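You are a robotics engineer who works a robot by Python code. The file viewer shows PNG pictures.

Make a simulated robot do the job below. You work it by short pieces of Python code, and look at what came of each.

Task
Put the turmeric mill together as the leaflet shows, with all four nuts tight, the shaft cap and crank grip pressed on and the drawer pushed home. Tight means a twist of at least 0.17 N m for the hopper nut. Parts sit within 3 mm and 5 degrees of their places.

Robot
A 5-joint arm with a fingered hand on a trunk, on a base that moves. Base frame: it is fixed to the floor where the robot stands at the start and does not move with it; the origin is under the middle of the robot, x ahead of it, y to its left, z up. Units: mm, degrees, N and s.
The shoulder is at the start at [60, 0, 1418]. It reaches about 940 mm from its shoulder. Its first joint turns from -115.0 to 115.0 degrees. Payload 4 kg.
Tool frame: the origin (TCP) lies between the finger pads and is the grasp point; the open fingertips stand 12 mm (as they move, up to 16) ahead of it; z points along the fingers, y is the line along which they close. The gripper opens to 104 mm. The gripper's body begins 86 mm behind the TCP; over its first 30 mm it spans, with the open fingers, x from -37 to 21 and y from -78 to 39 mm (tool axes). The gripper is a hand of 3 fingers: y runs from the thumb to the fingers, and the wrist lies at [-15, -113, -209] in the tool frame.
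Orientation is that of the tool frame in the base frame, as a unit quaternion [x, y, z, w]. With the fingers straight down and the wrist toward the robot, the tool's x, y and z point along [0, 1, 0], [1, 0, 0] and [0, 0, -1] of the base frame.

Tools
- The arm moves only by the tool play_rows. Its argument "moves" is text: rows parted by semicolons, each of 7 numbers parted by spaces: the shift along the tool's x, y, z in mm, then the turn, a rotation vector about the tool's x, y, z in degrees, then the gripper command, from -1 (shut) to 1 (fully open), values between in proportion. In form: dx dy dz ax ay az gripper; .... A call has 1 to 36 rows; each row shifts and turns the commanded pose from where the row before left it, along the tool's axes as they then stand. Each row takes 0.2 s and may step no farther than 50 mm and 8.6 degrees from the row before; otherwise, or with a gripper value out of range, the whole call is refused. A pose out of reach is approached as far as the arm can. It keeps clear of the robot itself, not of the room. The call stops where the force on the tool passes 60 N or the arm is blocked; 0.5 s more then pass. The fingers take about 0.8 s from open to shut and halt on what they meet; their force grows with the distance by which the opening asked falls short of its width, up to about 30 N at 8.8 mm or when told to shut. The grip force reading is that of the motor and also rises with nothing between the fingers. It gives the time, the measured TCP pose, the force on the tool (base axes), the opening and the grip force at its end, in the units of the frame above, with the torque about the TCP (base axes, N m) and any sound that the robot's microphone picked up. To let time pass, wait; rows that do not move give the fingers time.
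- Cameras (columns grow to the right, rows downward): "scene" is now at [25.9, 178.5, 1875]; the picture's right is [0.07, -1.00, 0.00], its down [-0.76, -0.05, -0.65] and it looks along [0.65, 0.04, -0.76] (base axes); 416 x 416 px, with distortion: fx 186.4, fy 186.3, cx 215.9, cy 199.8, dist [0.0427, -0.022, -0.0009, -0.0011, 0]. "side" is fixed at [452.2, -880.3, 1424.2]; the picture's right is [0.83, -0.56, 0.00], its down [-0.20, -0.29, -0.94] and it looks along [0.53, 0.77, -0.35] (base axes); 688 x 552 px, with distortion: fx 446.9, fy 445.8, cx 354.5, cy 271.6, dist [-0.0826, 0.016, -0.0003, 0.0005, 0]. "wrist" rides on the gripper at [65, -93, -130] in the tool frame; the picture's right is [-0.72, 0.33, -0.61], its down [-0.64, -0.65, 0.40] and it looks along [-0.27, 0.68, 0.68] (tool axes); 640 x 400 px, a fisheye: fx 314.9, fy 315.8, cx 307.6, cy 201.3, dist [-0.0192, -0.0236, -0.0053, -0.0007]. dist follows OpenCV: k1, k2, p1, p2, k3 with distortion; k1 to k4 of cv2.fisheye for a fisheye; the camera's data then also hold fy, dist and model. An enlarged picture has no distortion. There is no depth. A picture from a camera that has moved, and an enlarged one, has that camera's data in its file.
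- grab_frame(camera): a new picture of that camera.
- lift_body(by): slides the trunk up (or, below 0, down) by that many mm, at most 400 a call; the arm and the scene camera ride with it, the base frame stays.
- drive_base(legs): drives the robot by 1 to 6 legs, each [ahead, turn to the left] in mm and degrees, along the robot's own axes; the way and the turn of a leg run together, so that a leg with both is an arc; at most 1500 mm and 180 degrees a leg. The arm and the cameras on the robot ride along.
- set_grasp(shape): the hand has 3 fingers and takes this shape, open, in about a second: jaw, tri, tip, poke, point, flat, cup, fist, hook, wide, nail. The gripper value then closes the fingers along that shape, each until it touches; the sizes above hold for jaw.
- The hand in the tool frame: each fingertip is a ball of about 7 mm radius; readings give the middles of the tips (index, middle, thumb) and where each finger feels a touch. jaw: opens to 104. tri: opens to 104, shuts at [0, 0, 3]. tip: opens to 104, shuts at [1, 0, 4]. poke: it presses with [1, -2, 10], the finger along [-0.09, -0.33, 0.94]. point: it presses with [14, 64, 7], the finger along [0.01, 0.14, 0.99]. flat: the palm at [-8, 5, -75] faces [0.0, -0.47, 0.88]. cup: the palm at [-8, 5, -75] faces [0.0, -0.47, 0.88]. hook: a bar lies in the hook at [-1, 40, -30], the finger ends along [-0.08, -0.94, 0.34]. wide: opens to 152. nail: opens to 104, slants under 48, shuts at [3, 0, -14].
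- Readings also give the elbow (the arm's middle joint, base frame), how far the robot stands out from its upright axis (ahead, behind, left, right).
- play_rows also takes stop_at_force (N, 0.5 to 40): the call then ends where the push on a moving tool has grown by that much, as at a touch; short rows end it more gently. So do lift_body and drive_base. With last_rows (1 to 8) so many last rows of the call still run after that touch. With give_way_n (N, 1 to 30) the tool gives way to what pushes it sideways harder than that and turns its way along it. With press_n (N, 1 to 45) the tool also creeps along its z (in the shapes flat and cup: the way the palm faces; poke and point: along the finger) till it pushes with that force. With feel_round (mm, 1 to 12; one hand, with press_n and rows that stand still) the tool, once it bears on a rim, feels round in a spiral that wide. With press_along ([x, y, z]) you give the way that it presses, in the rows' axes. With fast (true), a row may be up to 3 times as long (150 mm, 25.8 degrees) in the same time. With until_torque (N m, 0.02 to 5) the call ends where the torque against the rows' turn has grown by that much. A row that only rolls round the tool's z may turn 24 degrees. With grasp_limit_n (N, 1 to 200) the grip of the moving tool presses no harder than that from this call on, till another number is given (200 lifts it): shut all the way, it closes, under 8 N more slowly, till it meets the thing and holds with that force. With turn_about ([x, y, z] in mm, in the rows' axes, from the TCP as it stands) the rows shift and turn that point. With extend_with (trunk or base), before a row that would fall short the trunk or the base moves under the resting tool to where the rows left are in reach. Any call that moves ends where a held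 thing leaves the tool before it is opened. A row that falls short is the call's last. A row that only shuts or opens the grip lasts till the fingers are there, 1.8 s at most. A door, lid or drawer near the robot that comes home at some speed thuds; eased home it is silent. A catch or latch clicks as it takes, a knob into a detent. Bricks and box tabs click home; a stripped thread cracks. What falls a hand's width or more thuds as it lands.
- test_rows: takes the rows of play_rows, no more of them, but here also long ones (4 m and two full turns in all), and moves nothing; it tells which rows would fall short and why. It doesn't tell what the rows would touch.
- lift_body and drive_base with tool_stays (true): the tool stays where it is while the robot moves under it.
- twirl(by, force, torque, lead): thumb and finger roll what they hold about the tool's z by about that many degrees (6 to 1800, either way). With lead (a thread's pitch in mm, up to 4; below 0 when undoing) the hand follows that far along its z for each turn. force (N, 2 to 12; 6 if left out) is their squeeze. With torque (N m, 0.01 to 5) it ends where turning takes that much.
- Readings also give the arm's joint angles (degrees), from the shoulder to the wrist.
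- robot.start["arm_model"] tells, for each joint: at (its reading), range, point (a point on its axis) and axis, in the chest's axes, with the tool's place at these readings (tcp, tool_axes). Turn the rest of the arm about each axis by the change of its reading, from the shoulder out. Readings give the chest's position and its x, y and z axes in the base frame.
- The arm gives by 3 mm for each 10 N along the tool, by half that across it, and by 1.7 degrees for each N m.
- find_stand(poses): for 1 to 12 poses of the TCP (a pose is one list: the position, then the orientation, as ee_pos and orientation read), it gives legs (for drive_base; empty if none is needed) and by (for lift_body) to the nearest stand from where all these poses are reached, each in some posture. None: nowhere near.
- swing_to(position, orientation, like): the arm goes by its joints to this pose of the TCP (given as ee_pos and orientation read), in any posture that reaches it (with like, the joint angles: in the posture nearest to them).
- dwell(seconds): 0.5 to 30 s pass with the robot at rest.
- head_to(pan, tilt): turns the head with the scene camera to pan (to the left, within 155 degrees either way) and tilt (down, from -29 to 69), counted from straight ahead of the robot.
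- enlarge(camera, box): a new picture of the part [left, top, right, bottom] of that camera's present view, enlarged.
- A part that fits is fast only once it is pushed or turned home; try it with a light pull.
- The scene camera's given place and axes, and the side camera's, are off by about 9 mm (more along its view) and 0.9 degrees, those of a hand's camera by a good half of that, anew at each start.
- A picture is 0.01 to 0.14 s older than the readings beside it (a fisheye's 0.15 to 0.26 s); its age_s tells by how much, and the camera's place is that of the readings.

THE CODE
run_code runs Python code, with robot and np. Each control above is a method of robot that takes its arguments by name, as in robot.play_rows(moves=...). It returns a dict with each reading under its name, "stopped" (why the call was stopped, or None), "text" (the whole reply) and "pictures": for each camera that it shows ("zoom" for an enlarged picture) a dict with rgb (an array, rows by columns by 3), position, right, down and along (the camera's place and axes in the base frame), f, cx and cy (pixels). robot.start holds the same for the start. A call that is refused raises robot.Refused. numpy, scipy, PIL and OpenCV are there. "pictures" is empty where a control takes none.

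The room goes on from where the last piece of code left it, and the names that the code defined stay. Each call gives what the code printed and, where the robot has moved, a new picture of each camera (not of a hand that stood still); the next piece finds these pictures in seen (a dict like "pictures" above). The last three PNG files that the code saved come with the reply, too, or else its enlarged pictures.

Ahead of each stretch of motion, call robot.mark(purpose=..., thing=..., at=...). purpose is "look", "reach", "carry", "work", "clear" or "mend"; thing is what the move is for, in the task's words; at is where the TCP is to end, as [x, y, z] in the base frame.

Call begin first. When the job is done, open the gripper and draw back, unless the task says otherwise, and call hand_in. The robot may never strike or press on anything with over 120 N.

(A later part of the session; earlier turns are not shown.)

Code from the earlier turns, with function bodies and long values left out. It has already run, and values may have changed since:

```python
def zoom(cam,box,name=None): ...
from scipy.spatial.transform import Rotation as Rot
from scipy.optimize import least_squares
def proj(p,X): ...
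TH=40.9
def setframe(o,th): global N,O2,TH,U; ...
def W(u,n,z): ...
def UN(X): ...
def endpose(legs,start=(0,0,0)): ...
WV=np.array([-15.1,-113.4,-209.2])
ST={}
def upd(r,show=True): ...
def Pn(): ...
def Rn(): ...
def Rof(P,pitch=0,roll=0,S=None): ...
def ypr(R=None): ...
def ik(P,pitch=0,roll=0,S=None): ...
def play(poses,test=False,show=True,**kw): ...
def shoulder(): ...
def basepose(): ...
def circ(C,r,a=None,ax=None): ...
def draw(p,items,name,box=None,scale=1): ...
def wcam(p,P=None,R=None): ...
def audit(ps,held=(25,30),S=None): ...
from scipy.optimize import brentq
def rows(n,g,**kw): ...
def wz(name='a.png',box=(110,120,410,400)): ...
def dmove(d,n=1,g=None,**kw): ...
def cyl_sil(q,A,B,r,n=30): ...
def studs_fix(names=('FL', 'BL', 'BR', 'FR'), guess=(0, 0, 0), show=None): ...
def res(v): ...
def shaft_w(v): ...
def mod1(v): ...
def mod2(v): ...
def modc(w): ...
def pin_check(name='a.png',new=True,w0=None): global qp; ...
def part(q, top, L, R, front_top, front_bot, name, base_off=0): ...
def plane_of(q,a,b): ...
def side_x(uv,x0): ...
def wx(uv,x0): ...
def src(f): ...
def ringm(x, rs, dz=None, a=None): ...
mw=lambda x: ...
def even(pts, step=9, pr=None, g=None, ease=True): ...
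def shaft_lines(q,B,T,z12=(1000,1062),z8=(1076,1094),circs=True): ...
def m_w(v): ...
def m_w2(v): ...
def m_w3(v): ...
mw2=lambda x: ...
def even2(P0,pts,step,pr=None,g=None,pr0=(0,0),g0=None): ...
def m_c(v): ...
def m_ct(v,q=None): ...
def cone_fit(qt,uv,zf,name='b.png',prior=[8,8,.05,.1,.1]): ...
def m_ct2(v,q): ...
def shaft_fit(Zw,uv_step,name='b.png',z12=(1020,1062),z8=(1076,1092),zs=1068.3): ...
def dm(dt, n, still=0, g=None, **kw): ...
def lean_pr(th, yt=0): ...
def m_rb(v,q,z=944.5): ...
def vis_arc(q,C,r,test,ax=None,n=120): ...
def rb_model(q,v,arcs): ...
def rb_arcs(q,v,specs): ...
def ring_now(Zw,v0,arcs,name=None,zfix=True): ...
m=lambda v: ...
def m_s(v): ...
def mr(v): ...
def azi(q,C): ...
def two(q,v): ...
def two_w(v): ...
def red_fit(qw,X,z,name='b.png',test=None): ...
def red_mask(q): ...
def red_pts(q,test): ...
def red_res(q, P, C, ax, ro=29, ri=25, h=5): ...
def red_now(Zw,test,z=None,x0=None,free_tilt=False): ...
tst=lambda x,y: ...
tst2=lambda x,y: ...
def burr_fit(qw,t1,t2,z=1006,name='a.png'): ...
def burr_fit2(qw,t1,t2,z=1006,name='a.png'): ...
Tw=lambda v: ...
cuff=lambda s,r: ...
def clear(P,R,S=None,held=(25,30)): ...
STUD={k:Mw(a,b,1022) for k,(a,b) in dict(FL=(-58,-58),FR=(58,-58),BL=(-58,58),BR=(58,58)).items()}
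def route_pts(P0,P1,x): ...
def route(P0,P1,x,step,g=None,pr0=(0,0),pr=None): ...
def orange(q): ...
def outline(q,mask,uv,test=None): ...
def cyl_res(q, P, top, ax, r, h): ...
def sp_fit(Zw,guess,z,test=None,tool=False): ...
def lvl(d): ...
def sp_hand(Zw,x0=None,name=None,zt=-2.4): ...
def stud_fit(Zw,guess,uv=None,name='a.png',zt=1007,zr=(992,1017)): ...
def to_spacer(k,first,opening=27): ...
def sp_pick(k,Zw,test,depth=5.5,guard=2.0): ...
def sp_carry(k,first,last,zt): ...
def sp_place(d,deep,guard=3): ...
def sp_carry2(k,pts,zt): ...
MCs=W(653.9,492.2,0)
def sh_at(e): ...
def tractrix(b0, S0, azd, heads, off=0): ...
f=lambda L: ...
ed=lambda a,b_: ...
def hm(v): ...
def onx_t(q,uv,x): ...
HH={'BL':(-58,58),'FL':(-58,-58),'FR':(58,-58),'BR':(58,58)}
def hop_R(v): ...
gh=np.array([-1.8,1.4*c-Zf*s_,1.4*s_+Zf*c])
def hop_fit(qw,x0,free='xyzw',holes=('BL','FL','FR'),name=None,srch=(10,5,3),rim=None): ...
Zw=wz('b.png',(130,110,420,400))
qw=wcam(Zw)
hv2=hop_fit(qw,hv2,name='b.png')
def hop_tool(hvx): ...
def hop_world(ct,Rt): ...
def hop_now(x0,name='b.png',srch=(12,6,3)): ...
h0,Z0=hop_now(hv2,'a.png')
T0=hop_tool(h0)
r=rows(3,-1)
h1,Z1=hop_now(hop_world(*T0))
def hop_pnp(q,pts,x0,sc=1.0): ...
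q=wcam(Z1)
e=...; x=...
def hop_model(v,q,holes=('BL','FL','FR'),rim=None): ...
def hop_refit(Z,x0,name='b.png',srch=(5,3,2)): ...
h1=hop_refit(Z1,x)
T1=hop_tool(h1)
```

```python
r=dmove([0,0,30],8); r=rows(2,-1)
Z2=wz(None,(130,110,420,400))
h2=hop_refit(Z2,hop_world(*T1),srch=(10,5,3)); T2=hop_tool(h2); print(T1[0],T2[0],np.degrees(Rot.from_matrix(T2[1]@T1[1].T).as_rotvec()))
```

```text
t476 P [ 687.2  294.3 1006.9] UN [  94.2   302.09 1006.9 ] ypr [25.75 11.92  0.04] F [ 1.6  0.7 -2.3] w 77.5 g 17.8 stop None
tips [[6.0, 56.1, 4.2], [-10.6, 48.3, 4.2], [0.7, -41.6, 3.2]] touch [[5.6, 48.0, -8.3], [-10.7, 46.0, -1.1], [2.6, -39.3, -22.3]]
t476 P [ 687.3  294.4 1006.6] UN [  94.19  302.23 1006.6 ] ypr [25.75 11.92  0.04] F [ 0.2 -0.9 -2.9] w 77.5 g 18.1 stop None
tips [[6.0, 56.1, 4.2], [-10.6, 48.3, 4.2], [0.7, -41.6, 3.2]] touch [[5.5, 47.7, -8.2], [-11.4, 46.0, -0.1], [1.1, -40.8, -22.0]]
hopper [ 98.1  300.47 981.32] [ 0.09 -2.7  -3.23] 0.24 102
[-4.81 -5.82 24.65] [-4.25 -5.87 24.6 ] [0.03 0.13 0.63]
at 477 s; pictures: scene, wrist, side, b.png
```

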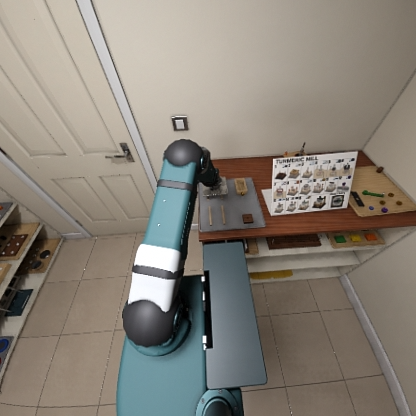

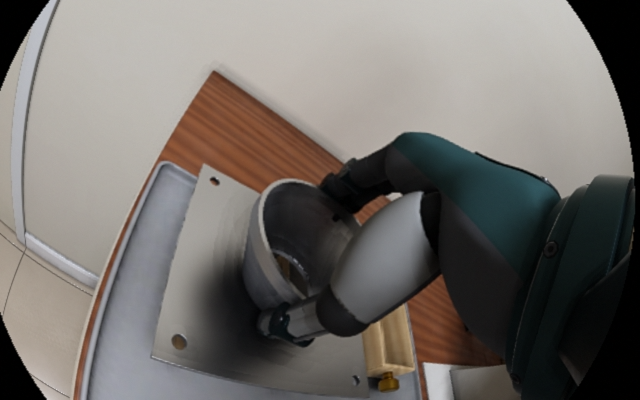

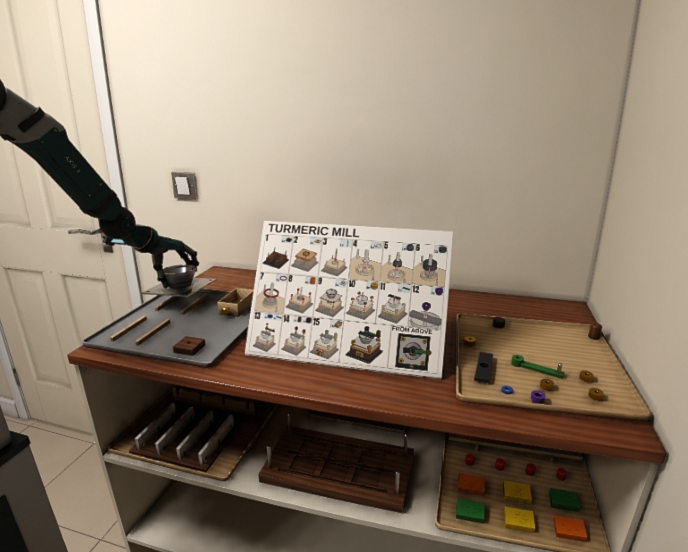

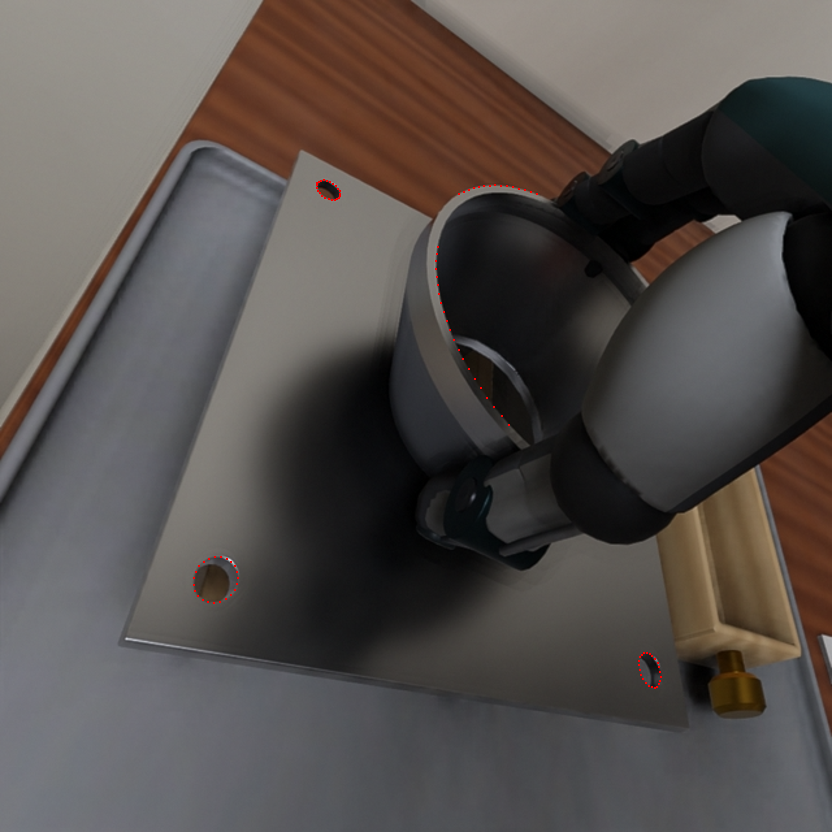

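```python
BUN=np.c_[U,N,[0,0,1]]
def level_pose(T,Cw,S=None):
    ct,Rt=T
    def res(v):
        R=Rof(v[:3],v[3],v[4],S); M=BUN.T@R@Rt; return np.r_[v[:3]+R@ct-Cw,M[0,2]*100,M[1,2]*100]
    v=least_squares(res,np.r_[Cw+[0,0,25],12,0]).x; M=BUN.T@Rof(v[:3],v[3],v[4],S)@Rt
    return v[:3],v[3],v[4],np.degrees(np.arctan2(M[1,0],M[0,0]))
for us in (590,620,650,680):
    S=W(us,-228,1302); P,p,ro,yw=level_pose(T2,MCs+[0,0,1010],S); print(us,UN(P),round(p,1),round(ro,1),'yaw',round(yw,2),clear(P,Rof(P,p,ro,S),S,(0,5)),ik(P,p,ro,S)[1])
```

```text
590 [ 651.38  492.51 1035.52] 13.8 5.0 yaw 5.83 (22.3, 'wrist') 569.4031942381299
620 [ 651.37  492.4  1035.52] 13.8 5.0 yaw 8.21 (22.1, 'wrist') 567.3973692359463
650 [ 651.36  492.3  1035.52] 13.8 5.0 yaw 10.59 (22.2, 'wrist') 566.6206454588804
680 [ 651.36  492.19 1035.52] 13.8 5.0 yaw 12.98 (22.5, 'wrist') 567.0769159452472
at 477 s; pictures: none, as the robot has not moved
```

```python
us=brentq(lambda u:level_pose(T2,MCs+[0,0,1010],W(u,-230,1302))[3]-10.1,560,720); Sf=W(us,-230,1302)
Pf,pf,rf,_=level_pose(T2,MCs+[0,0,1010],Sf); Rf=Rof(Pf,pf,rf,Sf); wf=Pf+Rf@WV; azf=np.degrees(np.arctan2(wf[1]-Sf[1],wf[0]-Sf[0])); print(us,pf,rf,azf)
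S=shoulder(); dirf=np.array([np.cos(np.radians(azf)),np.sin(np.radians(azf)),0])
Pd=S+(Pf-Sf); Pd+=dirf*((462-UN(Pd)[1])); Pd[2]=1148; print(UN(Pd),ik(Pd,pf,rf),ypr(Rof(Pd,pf,rf)),ypr(Rf))
ps=even([Pn()+[0,0,45]+N*10,W(30,400,1115),Pd],step=12,pr=[(12.5,1.5),(13.5,4),(pf,rf)])
print(audit(ps,held=(30,100)))
r=play(ps); print(r['fingertips'],r.get('touch'))
Z3=wz(None,(130,110,420,400)); h3=hop_refit(Z3,hop_world(*T2),srch=(10,5,3)); T3=hop_tool(h3); print(T2[0],T3[0],np.degrees(Rot.from_matrix(T3[1]@T2[1].T).as_rotvec()))
```

```text
643.7682722228667 13.779736881311893 4.977876477256445 39.017584408746394
[ -59.25  461.94 1148.  ] (array([91.78, 62.26, 50.67, 16.29]), np.float64(659.246292742226)) [39.02 13.78  4.98] [39.02 13.78  4.98]
rows 27 leaflet gap 207 held at [  94.14  312.49 1052.22] D 537..659 wall 83
True
t482 P [ 706.4  515.6 1147.1] UN [ -60.06  461.92 1147.1 ] ypr [39.08 13.49  4.67] F [-0.4  0.2 -1.9] w 77.5 g 18.3 stop None
[[6.0, 56.1, 4.2], [-10.6, 48.3, 4.2], [0.1, -42.5, 2.8]] [[6.1, 48.6, -9.5], [-11.6, 46.4, -1.0], [1.0, -40.2, -21.5]]
hopper [ -57.06  461.41 1120.01] [10.36 -2.13 -1.18] 0.33 85
[-4.25 -5.87 24.6 ] [-4.72 -6.46 26.06] [ 1.74 -1.1  -0.13]
at 483 s; pictures: scene, wrist, side, b.png
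```

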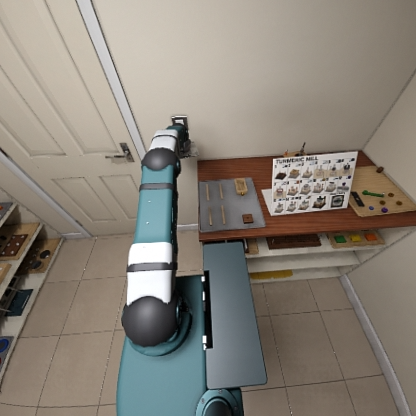

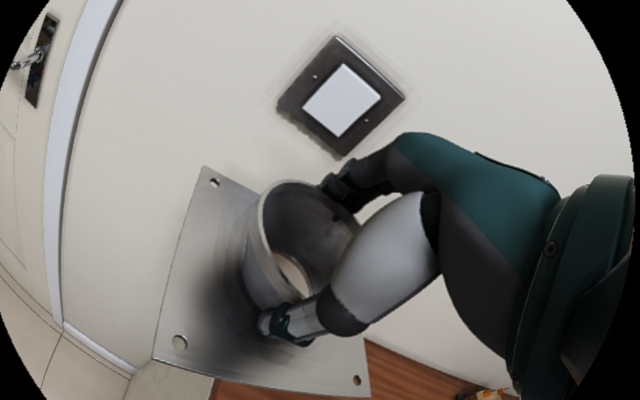

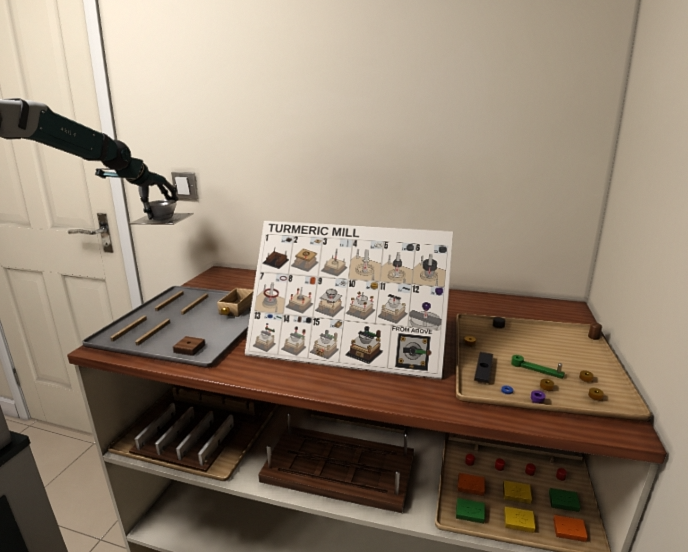

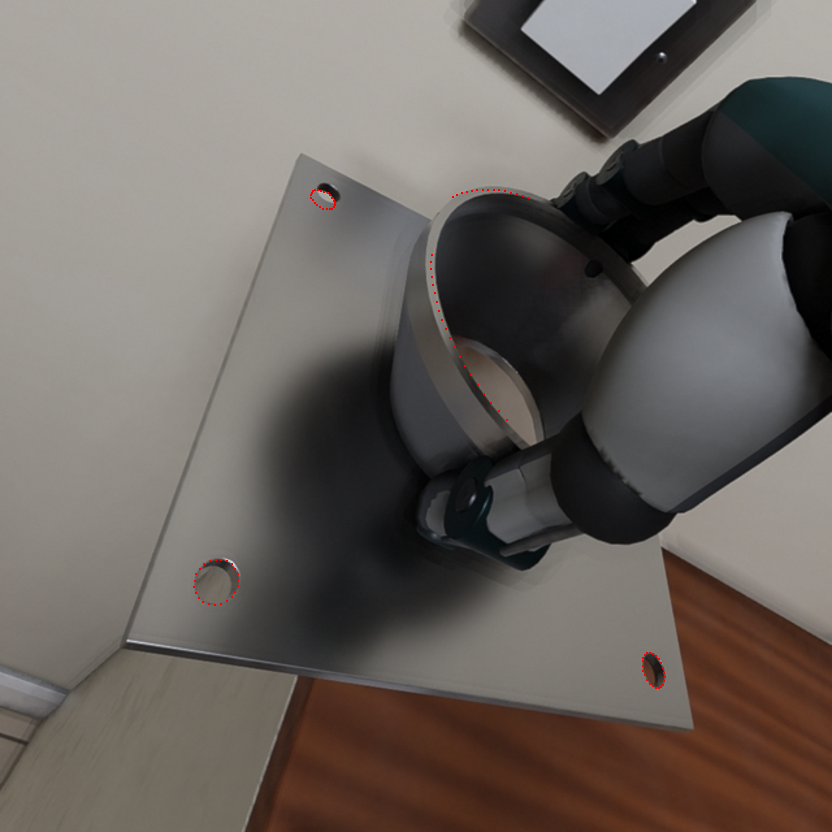

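```python
from PIL import Image
a=robot.grab_frame(camera='side')['pictures']['side']; Image.fromarray(np.asarray(a['rgb']).astype(np.uint8)).save('s0.png')
a=robot.grab_frame(camera='scene')['pictures']['scene']; Image.fromarray(np.asarray(a['rgb']).astype(np.uint8)).resize((832,832)).save('s1.png')
a=robot.grab_frame(camera='wrist')['pictures']['wrist']; Image.fromarray(np.asarray(a['rgb']).astype(np.uint8)).resize((1280,800)).save('s2.png')
```

```text
at 483 s; pictures: s0.png, s1.png, s2.png
```

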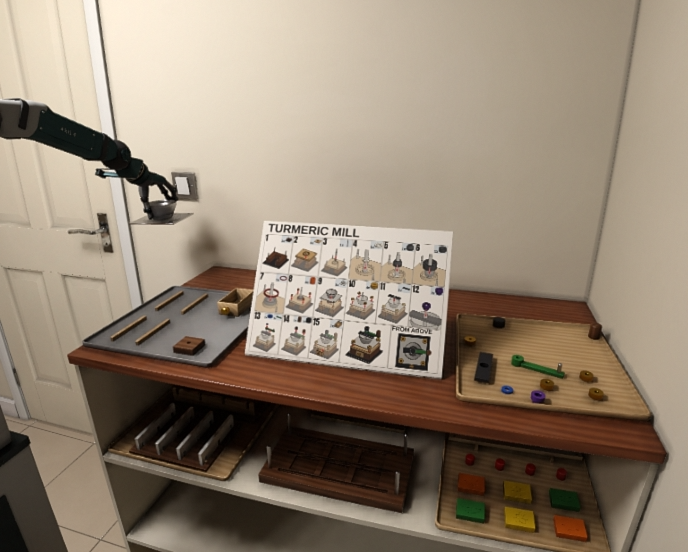

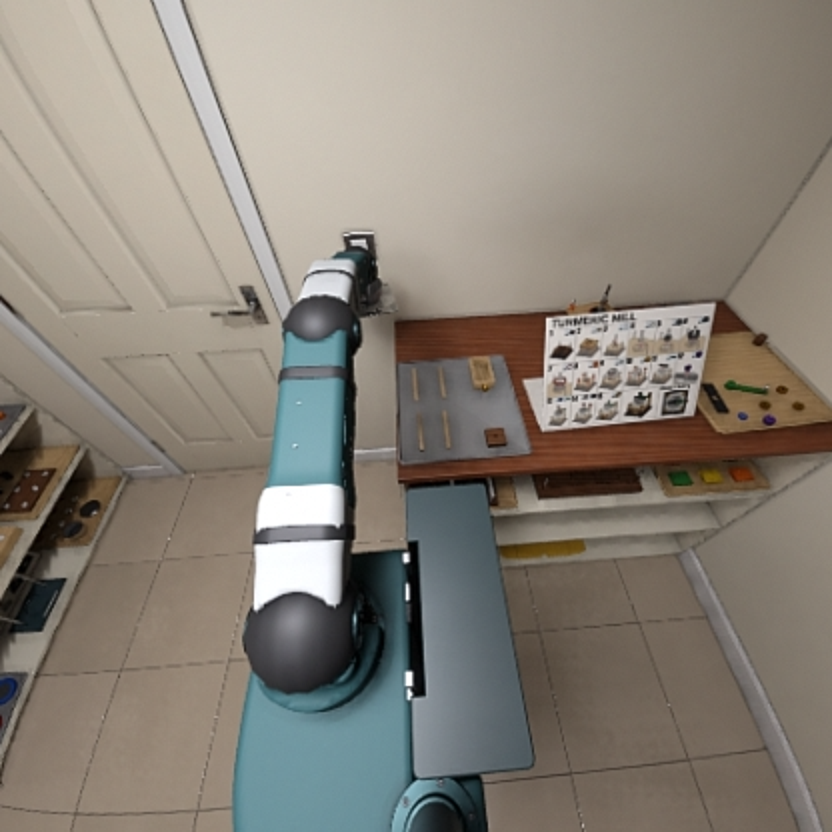

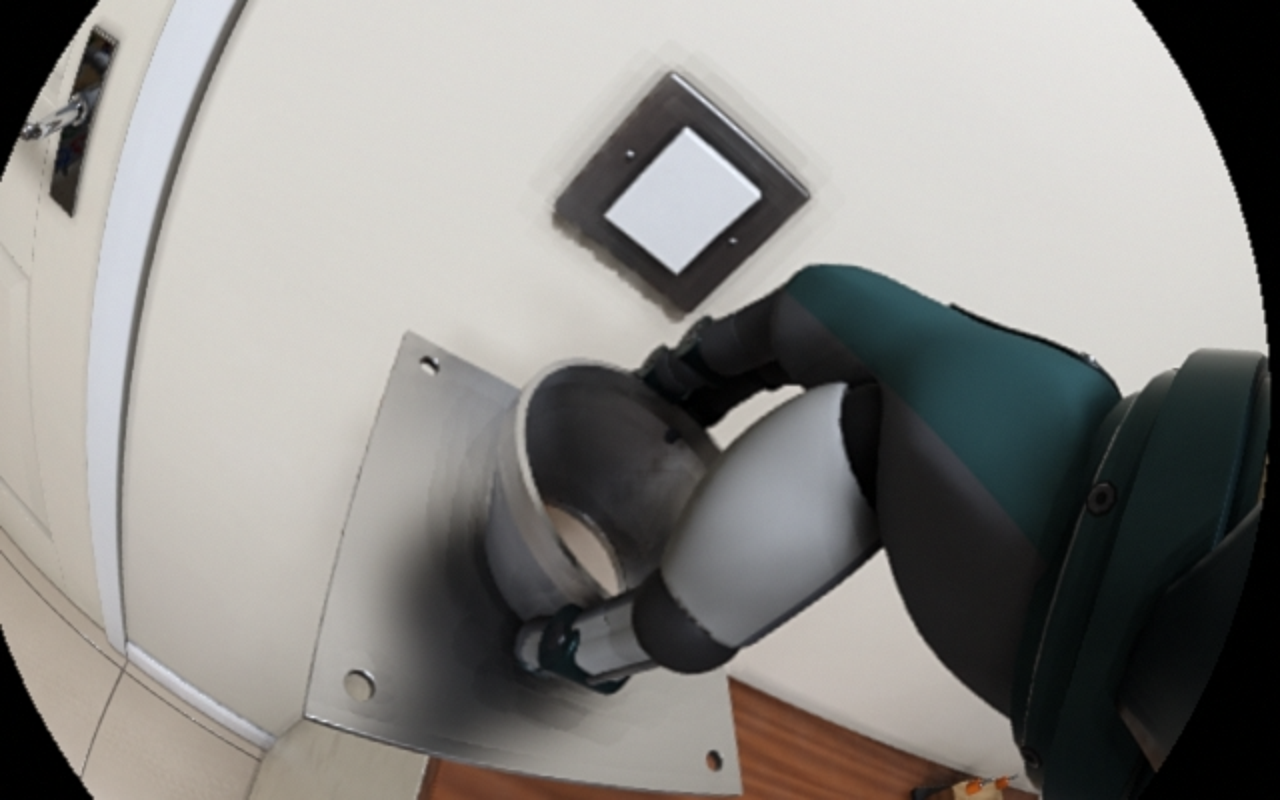

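```python
Z=wz('a.png',(140,140,400,400))
q=wcam(Z)
x0=hop_world(*T2); print('T2 world',UN(x0[:3]),x0[3:])
draw(q,[np.vstack(hop_model(x0,q,('BL','FL','FR'),None))],'b.png',scale=1.3)
b=basepose(); S=shoulder(); print(b,UN(S),UN(Pn()),ypr())
for L in (-705,-712,-720):
    e=endpose([[L,0]],b); Se=sh_at(e); Pe=Pn()+Se-S
    print(L,UN(Se),UN(Pe),UN(x0[:3]+Se-S))
for L in np.linspace(-350,-712,8):
    e=endpose([[L,0]],b); Se=sh_at(e); print(round(L),clear(Pn()+Se-S,Rn(),Se,(30,100)))
```

```text
T2 world [ -57.42  461.68 1121.59] [10.36 -0.3  -0.23]
[120.6  -60.5  130.79] [ -70.4  -357.91 1302.1 ] [ -60.06  461.92 1147.1 ] [39.08 13.49  4.67]
-705 [ 634.59 -361.18 1302.1 ] [ 644.93  458.65 1147.1 ] [ 647.57  458.41 1121.59]
-712 [ 641.59 -361.22 1302.1 ] [ 651.93  458.62 1147.1 ] [ 654.57  458.38 1121.59]
-720 [ 649.59 -361.25 1302.1 ] [ 659.93  458.58 1147.1 ] [ 662.57  458.34 1121.59]
-350 (109.6, 'wrist')
-402 (91.0, 'wrist')
-453 (87.8, 'wrist')
-505 (86.6, 'wrist')
-557 (85.5, 'wrist')
-609 (84.3, 'wrist')
-660 (83.1, 'wrist')
-712 (82.0, 'wrist')
at 483 s; pictures: a.png, b.png
```

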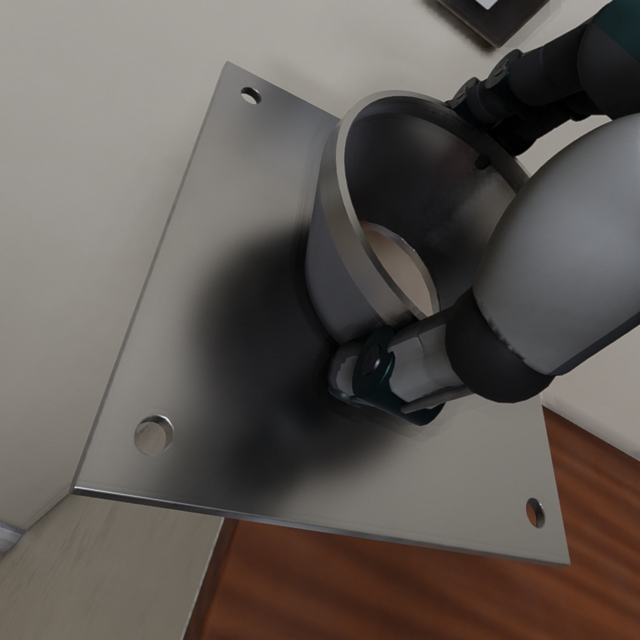

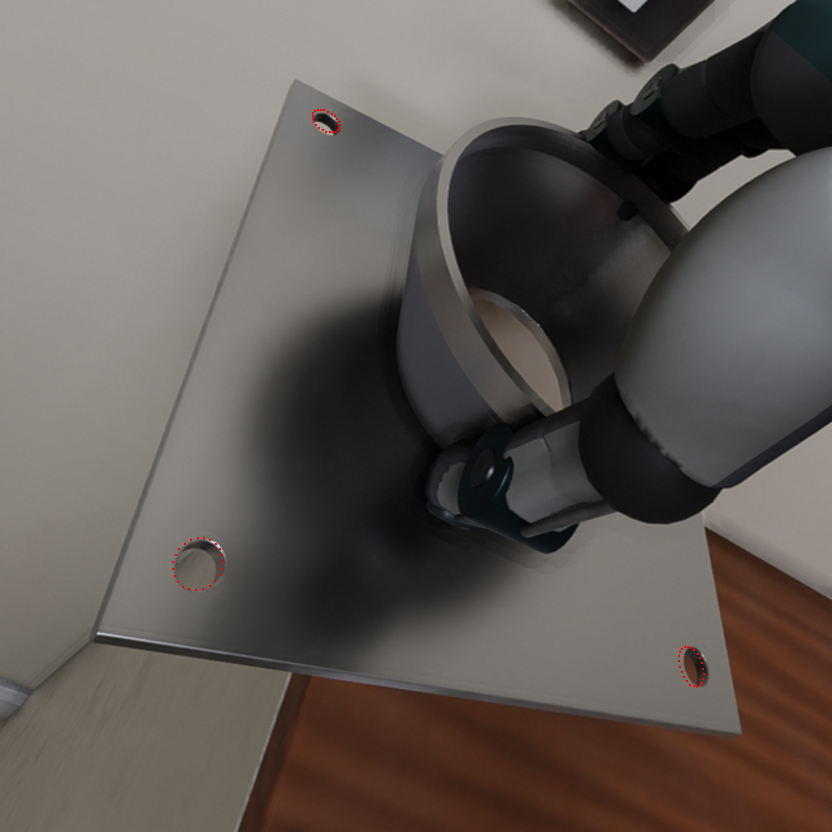

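```python
robot.mark(purpose='carry',thing='hopper plate',at=[float(a) for a in W(652,492,1031)])
r=upd(robot.drive_base(legs=[[-712,0]]))
print(r['text'][:1500])
b=basepose(); S=shoulder(); print(b,UN(S),UN(Pn()),ypr())
```

```text
t487 P [1172.9  -25.4 1146.8] UN [ 654.29  458.36 1146.8 ] ypr [38.79 13.63  4.63] F [ 0.1 -0.3 -3.7] w 78.7 g 17.8 stop None
time_s: 486.7
ee_pos: [1172.9, -25.4, 1146.8]
orientation: [0.455, 0.882, 0.119, 0.026]
wrist_force: [0.1, -0.3, -3.7]
torque: [0.0, 0.01, 0.0]
width: 78.7
grasp_force: 17.8
shape: jaw
fingertips: [[6.0, 56.1, 4.2], [-11.5, 48.7, 5.0], [-0.1, -40.9, 2.1]]
touch: [[7.4, 48.6, -6.7], [-11.0, 46.7, -0.1], [0.7, -39.0, -21.6]]
joint angles: [91.7, 62.5, 0.0, 50.2, 0.0, 16.6, 4.6]
elbow: [792.9, -353.8, 1425.7]
trunk travel left (down, up): [-815.0, 175.0]
robot x, y, heading: [581.9, -599.8, 130.6]
stands out: [286.0, 286.0, 326.0, 887.0]
chest position: [585.9, -600.3, 1302.5]
chest axes: [[-0.6503, 0.7597, 0.0003], [-0.7597, -0.6503, 0.0004], [0.0005, 0.0001, 1.0]]
head pan, tilt: [-95.0, 50.0]
[ 585.9  -600.3   130.56] [ 642.25 -361.35 1302.52] [ 654.29  458.36 1146.8 ] [38.79 13.63  4.63]
at 487 s; pictures: scene, wrist, side
```

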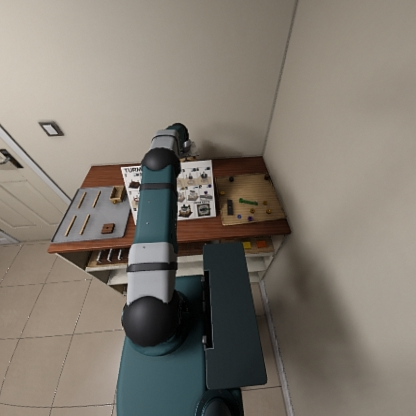

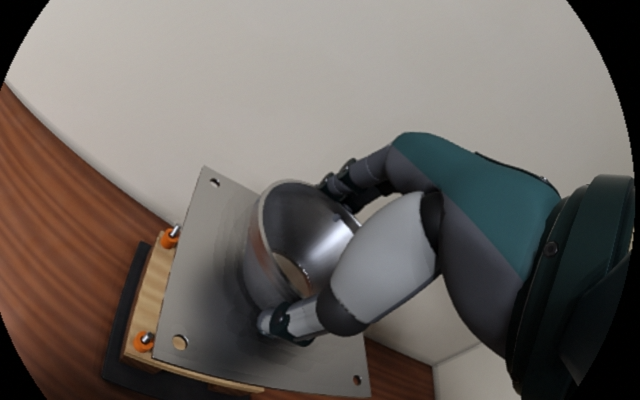

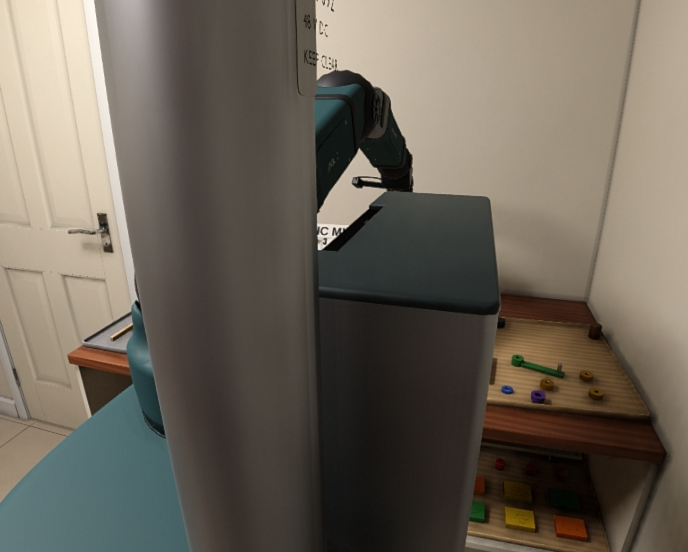

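```python
Z4=wz('a.png',(120,140,380,400))
q=wcam(Z4)
x0=hop_world(*T2); print('T2 world',UN(x0[:3]),x0[3:])
draw(q,[np.vstack(hop_model(x0,q,('BL','FL','FR'),None))],'b.png',scale=1.3)
b=basepose(); S=shoulder()
azd=ypr()[0]
heads=[TH+p for p in (70,52,38,28,21,14)]
w=Pn()+Rn()@WV; azd=np.degrees(np.arctan2(w[1]-S[1],w[0]-S[0])); print('azd',azd, ST['joint angles'][0], b[2]-ST['joint angles'][0])
legs,dev=tractrix(b,S,azd,heads); print(np.round(legs,1),dev)
for i in range(len(legs)):
    e=endpose(legs[:i+1],b); print(UN(np.r_[e[:2],0])[:2],round(e[2]-TH,1),UN(sh_at(e))[:2])
```

```text
T2 world [ 656.94  458.17 1121.3 ] [10.09 -0.16 -0.26]
azd 39.00610283203217 91.7 38.86338623106137
[[  2.9 -19.5]
 [  9.6 -18. ]
 [ 13.6 -14. ]
 [ 14.9 -10. ]
 [ 14.7  -7. ]
 [ 20.6  -7. ]] 0.8756748087881555
[ 699.37 -361.35] 70.0 [ 642.99 -340.83]
[ 691.02 -356.72] 52.0 [ 643.74 -319.78]
[ 681.4 -347.1] 38.0 [ 644.46 -299.82]
[ 673.28 -334.59] 28.0 [ 645.11 -281.62]
[ 667.2  -321.25] 21.0 [ 645.69 -265.24]
[ 660.99 -301.58] 14.0 [ 646.48 -243.36]
at 487 s; pictures: a.png, b.png
```

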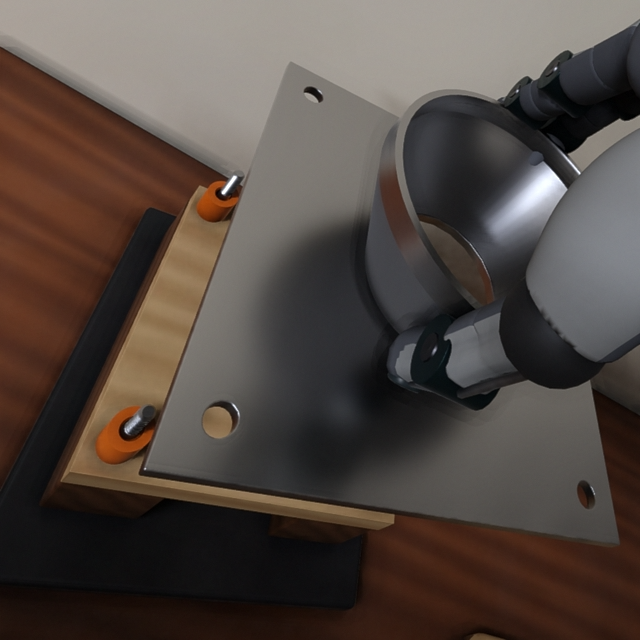

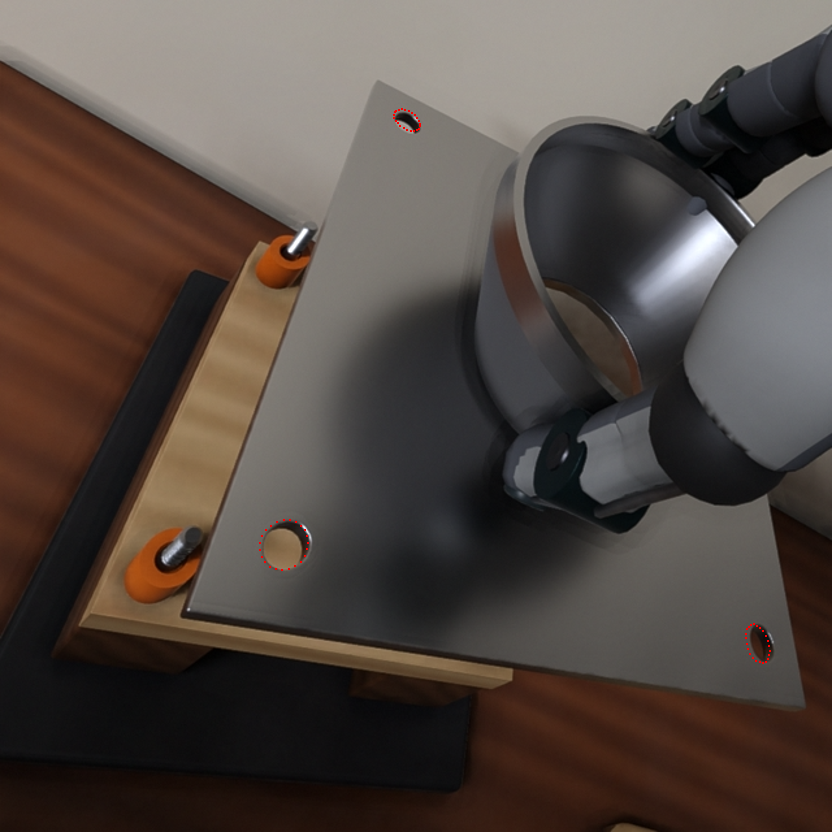

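```python
for hs in [(68,48,34,24,16,11),(68,49,35,25,17,12),(68,49,35,25,18,13)]:
    heads=[TH+p for p in hs]
    legs,dev=tractrix(b,S,azd,heads); print(np.round(legs,1).tolist(),round(dev,2))
    for i in range(len(legs)):
        e=endpose(legs[:i+1],b); print('   ',UN(np.r_[e[:2],0])[:2],round(e[2]-TH,1),UN(sh_at(e))[:2])
    Se=sh_at(e); lp=level_pose(T2,np.r_[MCs[:2],1006],Se); print(UN(lp[0]),lp[1:])
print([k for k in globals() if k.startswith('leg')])
```

```text
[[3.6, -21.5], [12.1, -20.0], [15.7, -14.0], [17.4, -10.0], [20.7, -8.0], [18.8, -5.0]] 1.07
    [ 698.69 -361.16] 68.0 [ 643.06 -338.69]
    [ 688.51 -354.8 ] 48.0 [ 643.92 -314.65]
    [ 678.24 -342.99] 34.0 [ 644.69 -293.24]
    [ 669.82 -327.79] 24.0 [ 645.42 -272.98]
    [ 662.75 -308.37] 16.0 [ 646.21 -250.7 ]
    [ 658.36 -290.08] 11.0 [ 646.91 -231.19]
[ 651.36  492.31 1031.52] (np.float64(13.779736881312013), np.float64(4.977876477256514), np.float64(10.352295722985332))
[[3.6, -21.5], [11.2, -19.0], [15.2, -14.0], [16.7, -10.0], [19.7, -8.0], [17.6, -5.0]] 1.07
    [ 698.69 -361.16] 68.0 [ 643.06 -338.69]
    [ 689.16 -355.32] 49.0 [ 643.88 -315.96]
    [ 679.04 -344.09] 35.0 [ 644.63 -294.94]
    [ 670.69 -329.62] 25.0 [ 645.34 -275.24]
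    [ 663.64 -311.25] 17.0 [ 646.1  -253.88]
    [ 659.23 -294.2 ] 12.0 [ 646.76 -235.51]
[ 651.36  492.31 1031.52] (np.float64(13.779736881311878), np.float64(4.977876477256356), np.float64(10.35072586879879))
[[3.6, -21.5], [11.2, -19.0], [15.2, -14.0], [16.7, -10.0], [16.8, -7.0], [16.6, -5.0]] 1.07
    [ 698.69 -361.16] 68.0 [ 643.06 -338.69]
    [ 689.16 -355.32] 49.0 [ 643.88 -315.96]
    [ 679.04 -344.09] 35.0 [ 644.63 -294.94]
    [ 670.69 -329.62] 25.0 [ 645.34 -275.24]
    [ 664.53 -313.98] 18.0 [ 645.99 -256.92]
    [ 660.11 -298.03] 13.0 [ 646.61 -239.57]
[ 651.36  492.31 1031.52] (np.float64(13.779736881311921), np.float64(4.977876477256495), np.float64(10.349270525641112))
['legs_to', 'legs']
at 487 s; pictures: none, as the robot has not moved
```

```python
heads=[TH+p for p in (68,49,35,25,17,11.5)]
legs,dev=tractrix(b,S,azd,heads,off=1.5); print(np.round(legs,1).tolist(),round(dev,2))
e=endpose(legs,b); print(UN(np.r_[e[:2],0])[:2],UN(sh_at(e)))
r=upd(robot.drive_base(legs=legs,tool_stays=True))
print(r['text'][:1500])
b=basepose(); S=shoulder(); print(b,b[2]-TH,UN(np.r_[b[:2],0]),UN(S),UN(Pn()),ypr())
```

```text
[[5.2, -21.5], [11.2, -19.0], [15.2, -14.0], [16.7, -10.0], [19.7, -8.0], [19.7, -5.5]] 1.5
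[ 657.31 -291.88] [ 645.34 -233.08 1302.52]
t500 P [1172.5  -25.1 1146.5] UN [ 653.8   458.26 1146.5 ] ypr [38.7  13.74  4.72] F [-0.4 -0.3 -2.8] w 79.1 g 18.1 stop None
time_s: 499.9
ee_pos: [1172.5, -25.1, 1146.5]
orientation: [0.456, 0.881, 0.12, 0.026]
wrist_force: [-0.4, -0.3, -2.8]
torque: [0.04, -0.01, 0.0]
width: 79.1
grasp_force: 18.1
shape: jaw
fingertips: [[6.0, 56.1, 4.2], [-11.5, 48.3, 5.2], [-0.1, -40.9, 2.1]]
touch: [[7.2, 49.2, -6.4], [-11.0, 47.0, 0.3], [1.3, -39.4, -21.4]]
joint angles: [14.3, 40.2, 0.0, 92.9, 0.0, -3.7, 4.6]
elbow: [836.0, -318.3, 1538.4]
trunk travel left (down, up): [-815.0, 175.0]
robot x, y, heading: [605.7, -518.8, 52.8]
stands out: [802.0, 286.0, 326.0, 326.0]
chest position: [607.0, -519.5, 1301.6]
chest axes: [[0.6026, 0.798, -0.0003], [-0.798, 0.6026, -0.0001], [0.0001, 0.0003, 1.0]]
head pan, tilt: [-95.0, 50.0]
[ 607.   -519.5    52.94] 11.885489349202402 [ 655.18 -292.89    0.  ] [ 642.82 -234.18 1301.58] [ 653.8   458.26 1146.5 ] [38.7  13.74  4.72]
at 500 s; pictures: scene, wrist, side
```

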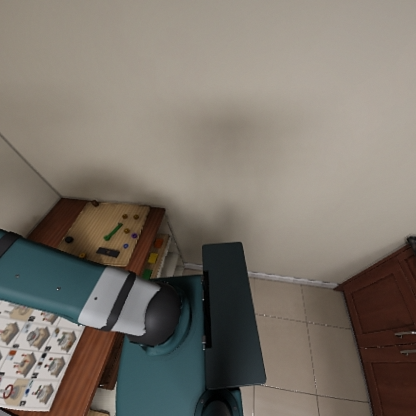

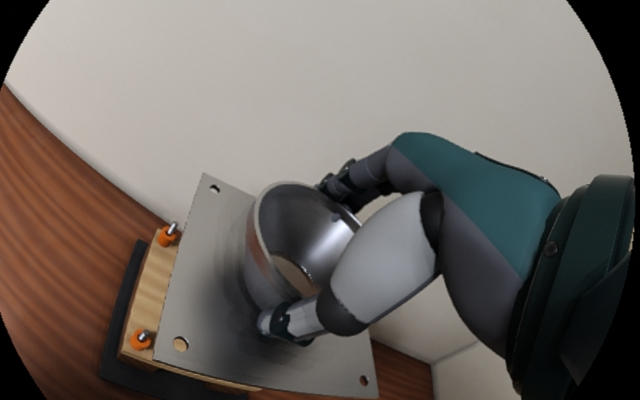

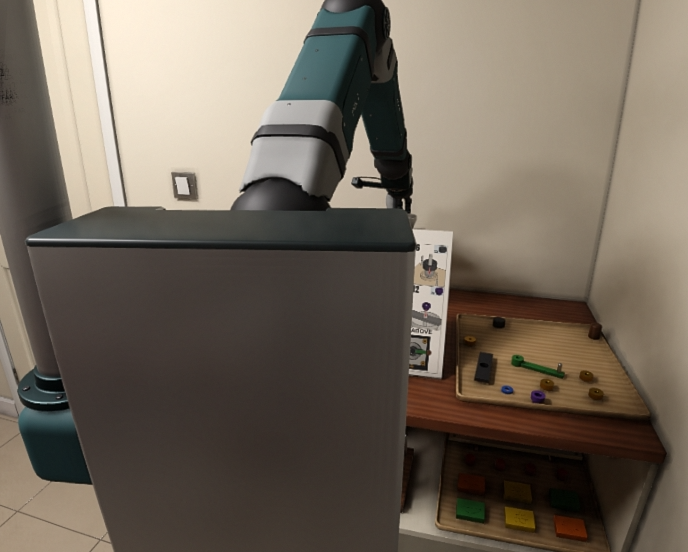

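```python
Z5=wz('a.png',(120,140,380,400))
q=wcam(Z5)
x0=hop_world(*T2); print('T2 world',UN(x0[:3]),x0[3:])
draw(q,[np.vstack(hop_model(x0,q,('BL','FL','FR'),None))],'b.png',scale=1.3)
```

```text
T2 world [ 656.42  458.1  1120.99] [ 9.94 -0.05 -0.2 ]
at 500 s; pictures: a.png, b.png
```

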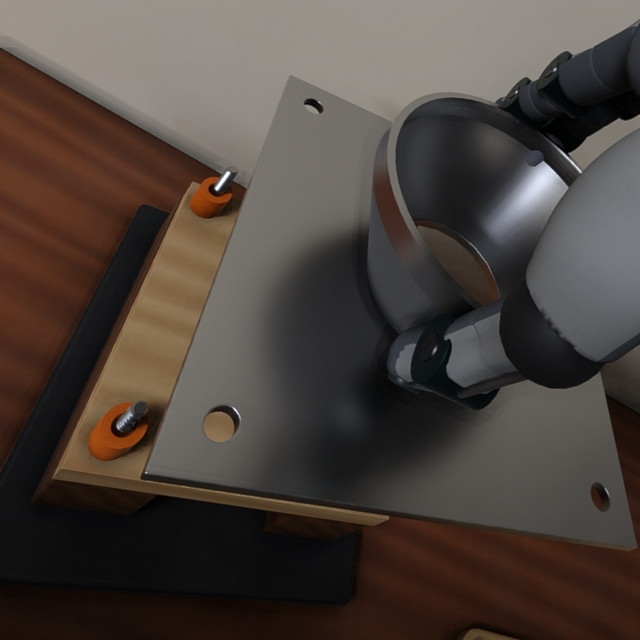

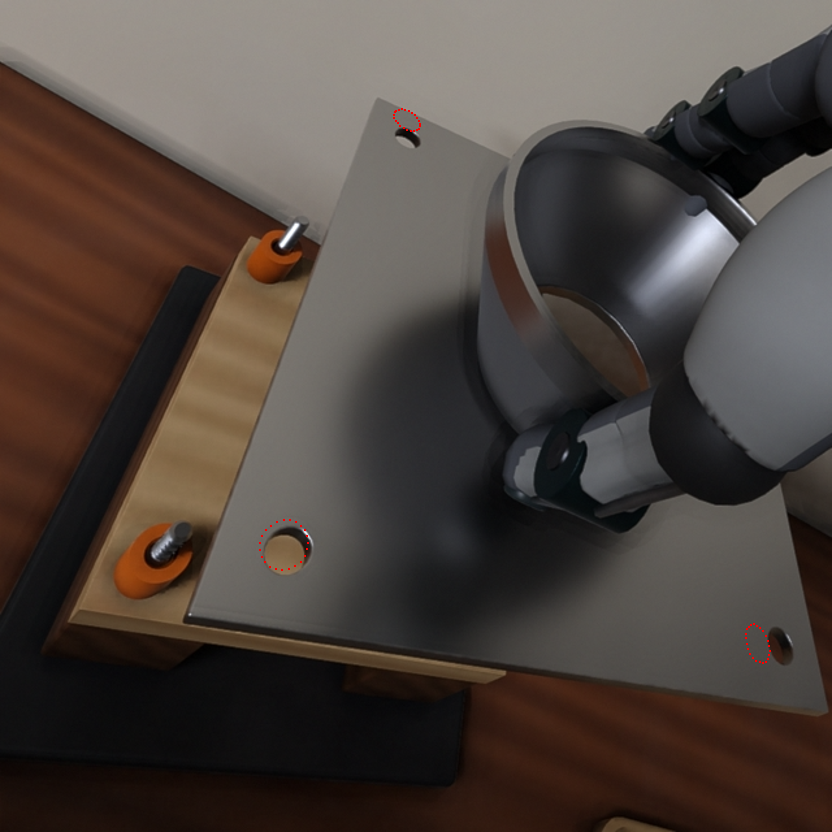

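```python
pts=[((-58,58,0),(407,138)),((-58,-58,0),(288,550)),((58,-58,0),(780,645))]
x1,e=hop_pnp(q,pts,x0,1.3); print(UN(x1[:3]),x1[3:],e)
def hop_refit2(Z,x0,name='b.png',srch=(4,3,2)):
    q=wcam(Z); R=hop_R(x0); ax=(R[:,0],R[:,1]); Ct=x0[:3]+R[:,2]*46.2
    a0=azi(q,x0[:3])
    # left part of the rim: pick by pixel position
    rim=[(46,46.2,a) for a in vis_arc(q,Ct,46,lambda x,y:y<proj(q,Ct)[1]-45 and x<proj(q,Ct)[0]+0,ax)]
    rim+=[(43.5,46.2,a) for a in vis_arc(q,Ct,43.5,lambda x,y:x<proj(q,Ct)[0]-35 and y<proj(q,Ct)[1]+70,ax)]
    return hop_fit(q,x0,free='xyzwab',name=name,srch=srch,rim=rim)
x2=hop_refit2(Z5,x1)
```

```text
[ 658.81  457.55 1120.99] [ 9.15 -1.51 -4.39] 5.9969806898152456e-12
hopper [ 658.78  457.53 1120.99] [ 9.06 -1.49 -4.32] 0.19 144
at 500 s; pictures: b.png
```

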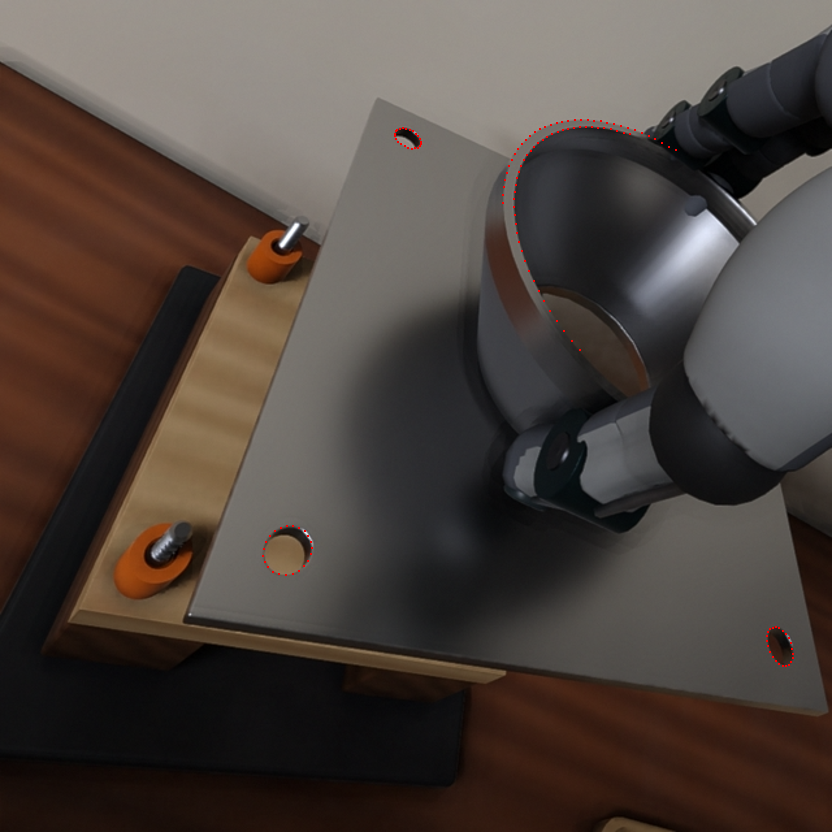

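```python
T5=hop_tool(x2); print(T5)
S=shoulder()
for z in (1121,1060,1030,1006):
    lp=level_pose(T5,np.r_[MCs[:2],z],S); R=Rof(lp[0],lp[1],lp[2]); print(z,UN(lp[0]),np.round(lp[1:],2),clear(lp[0],R,S,(30,100)),ik(lp[0],lp[1],lp[2])[1])
for du in (-10,-20,10,20):
    lp=level_pose(T5,np.r_[MCs[:2],1010],S+U*du); print(du,np.round(lp[1:],2))
# studs in this picture
fl=stud_fit(Z5,STUD['FL'],uv=(170/1.3,552/1.3),name='a.png',zt=1004.8,zr=(1006,1019))
bl=stud_fit(Z5,STUD['BL'],uv=(285/1.3,248/1.3),name='b.png',zt=1004.8,zr=(1006,1019))
print(UN(STUD['FL']),UN(STUD['BL']))
```

```text
(array([-6.64, -6.18, 24.37]), array([[-0.96,  0.24,  0.14],
       [ 0.27,  0.93,  0.25],
       [-0.07,  0.28, -0.96]]))
1121 [ 650.87  492.44 1146.83] [15.18 10.27  5.6 ] (94.8, 'wrist') 560.346654980159
1060 [ 650.87  492.44 1085.83] [15.18 10.27  5.6 ] (46.7, 'wrist') 562.0432644479441
1030 [ 650.87  492.44 1055.83] [15.18 10.27  5.6 ] (25.2, 'wrist') 565.2956316179253
1006 [ 650.87  492.44 1031.83] [15.18 10.27  5.6 ] (13.7, 'wrist') 569.0240479437359
-10 [15.18 10.27  4.81]
-20 [15.18 10.27  4.03]
10 [15.18 10.27  6.39]
20 [15.18 10.27  7.18]
stud [ 605.68  423.12 1022.  ] 0.19 39 tool [ 36.62 -68.33 114.2 ]
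stud [ 585.78  533.38 1022.  ] 0.15 55 tool [ 66.65  36.1  141.51]
[ 606.51  423.74 1022.  ] [ 586.53  538.01 1022.  ]
at 500 s; pictures: a.png, b.png
```

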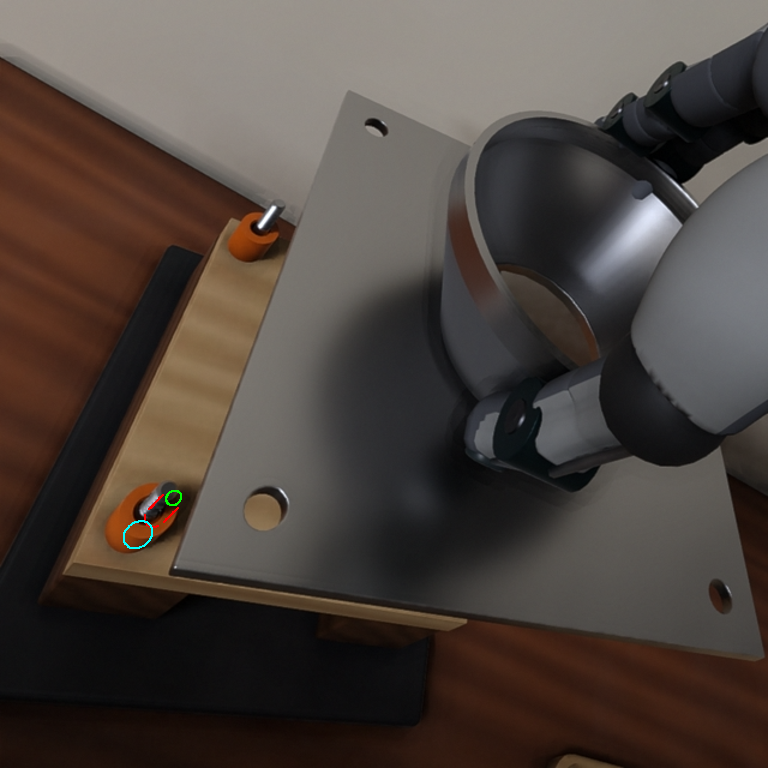

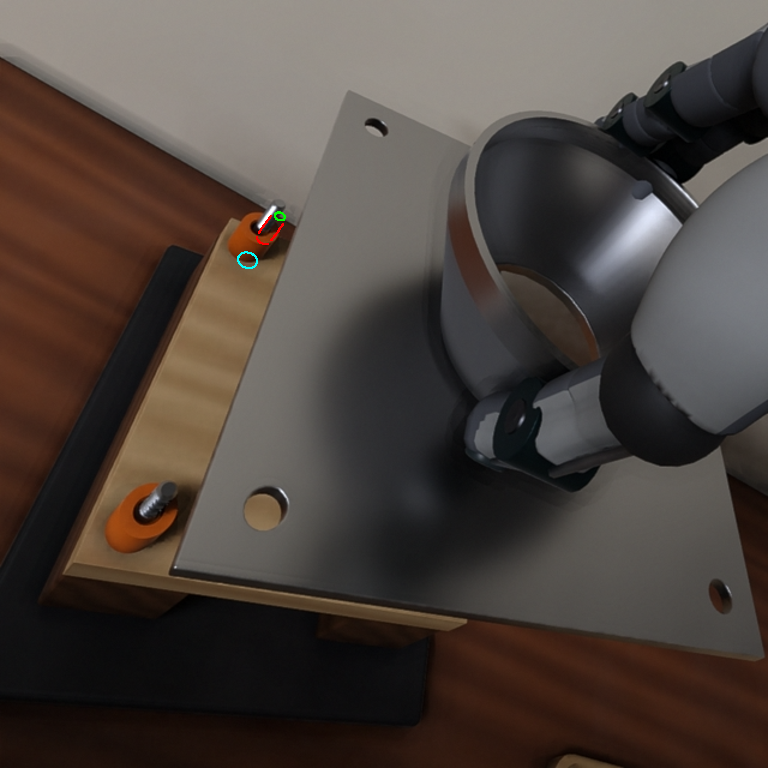

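```python
ZA=wz('a.png',(125,315,170,360)); ZB=wz('b.png',(148,212,193,257))
for Zz,k,nm in((ZA,'FL','a.png'),(ZB,'BL','b.png')):
    q=wcam(Zz); X=STUD[k]; a0=azi(q,X)
    draw(q,[np.vstack(cyl_sil(q,np.r_[X[:2],1004],np.r_[X[:2],1021],3.0,26)),circ(X,2.4),circ(np.r_[X[:2],1002.8],7.7)],nm)
```

```text
at 500 s; pictures: a.png, b.png
```

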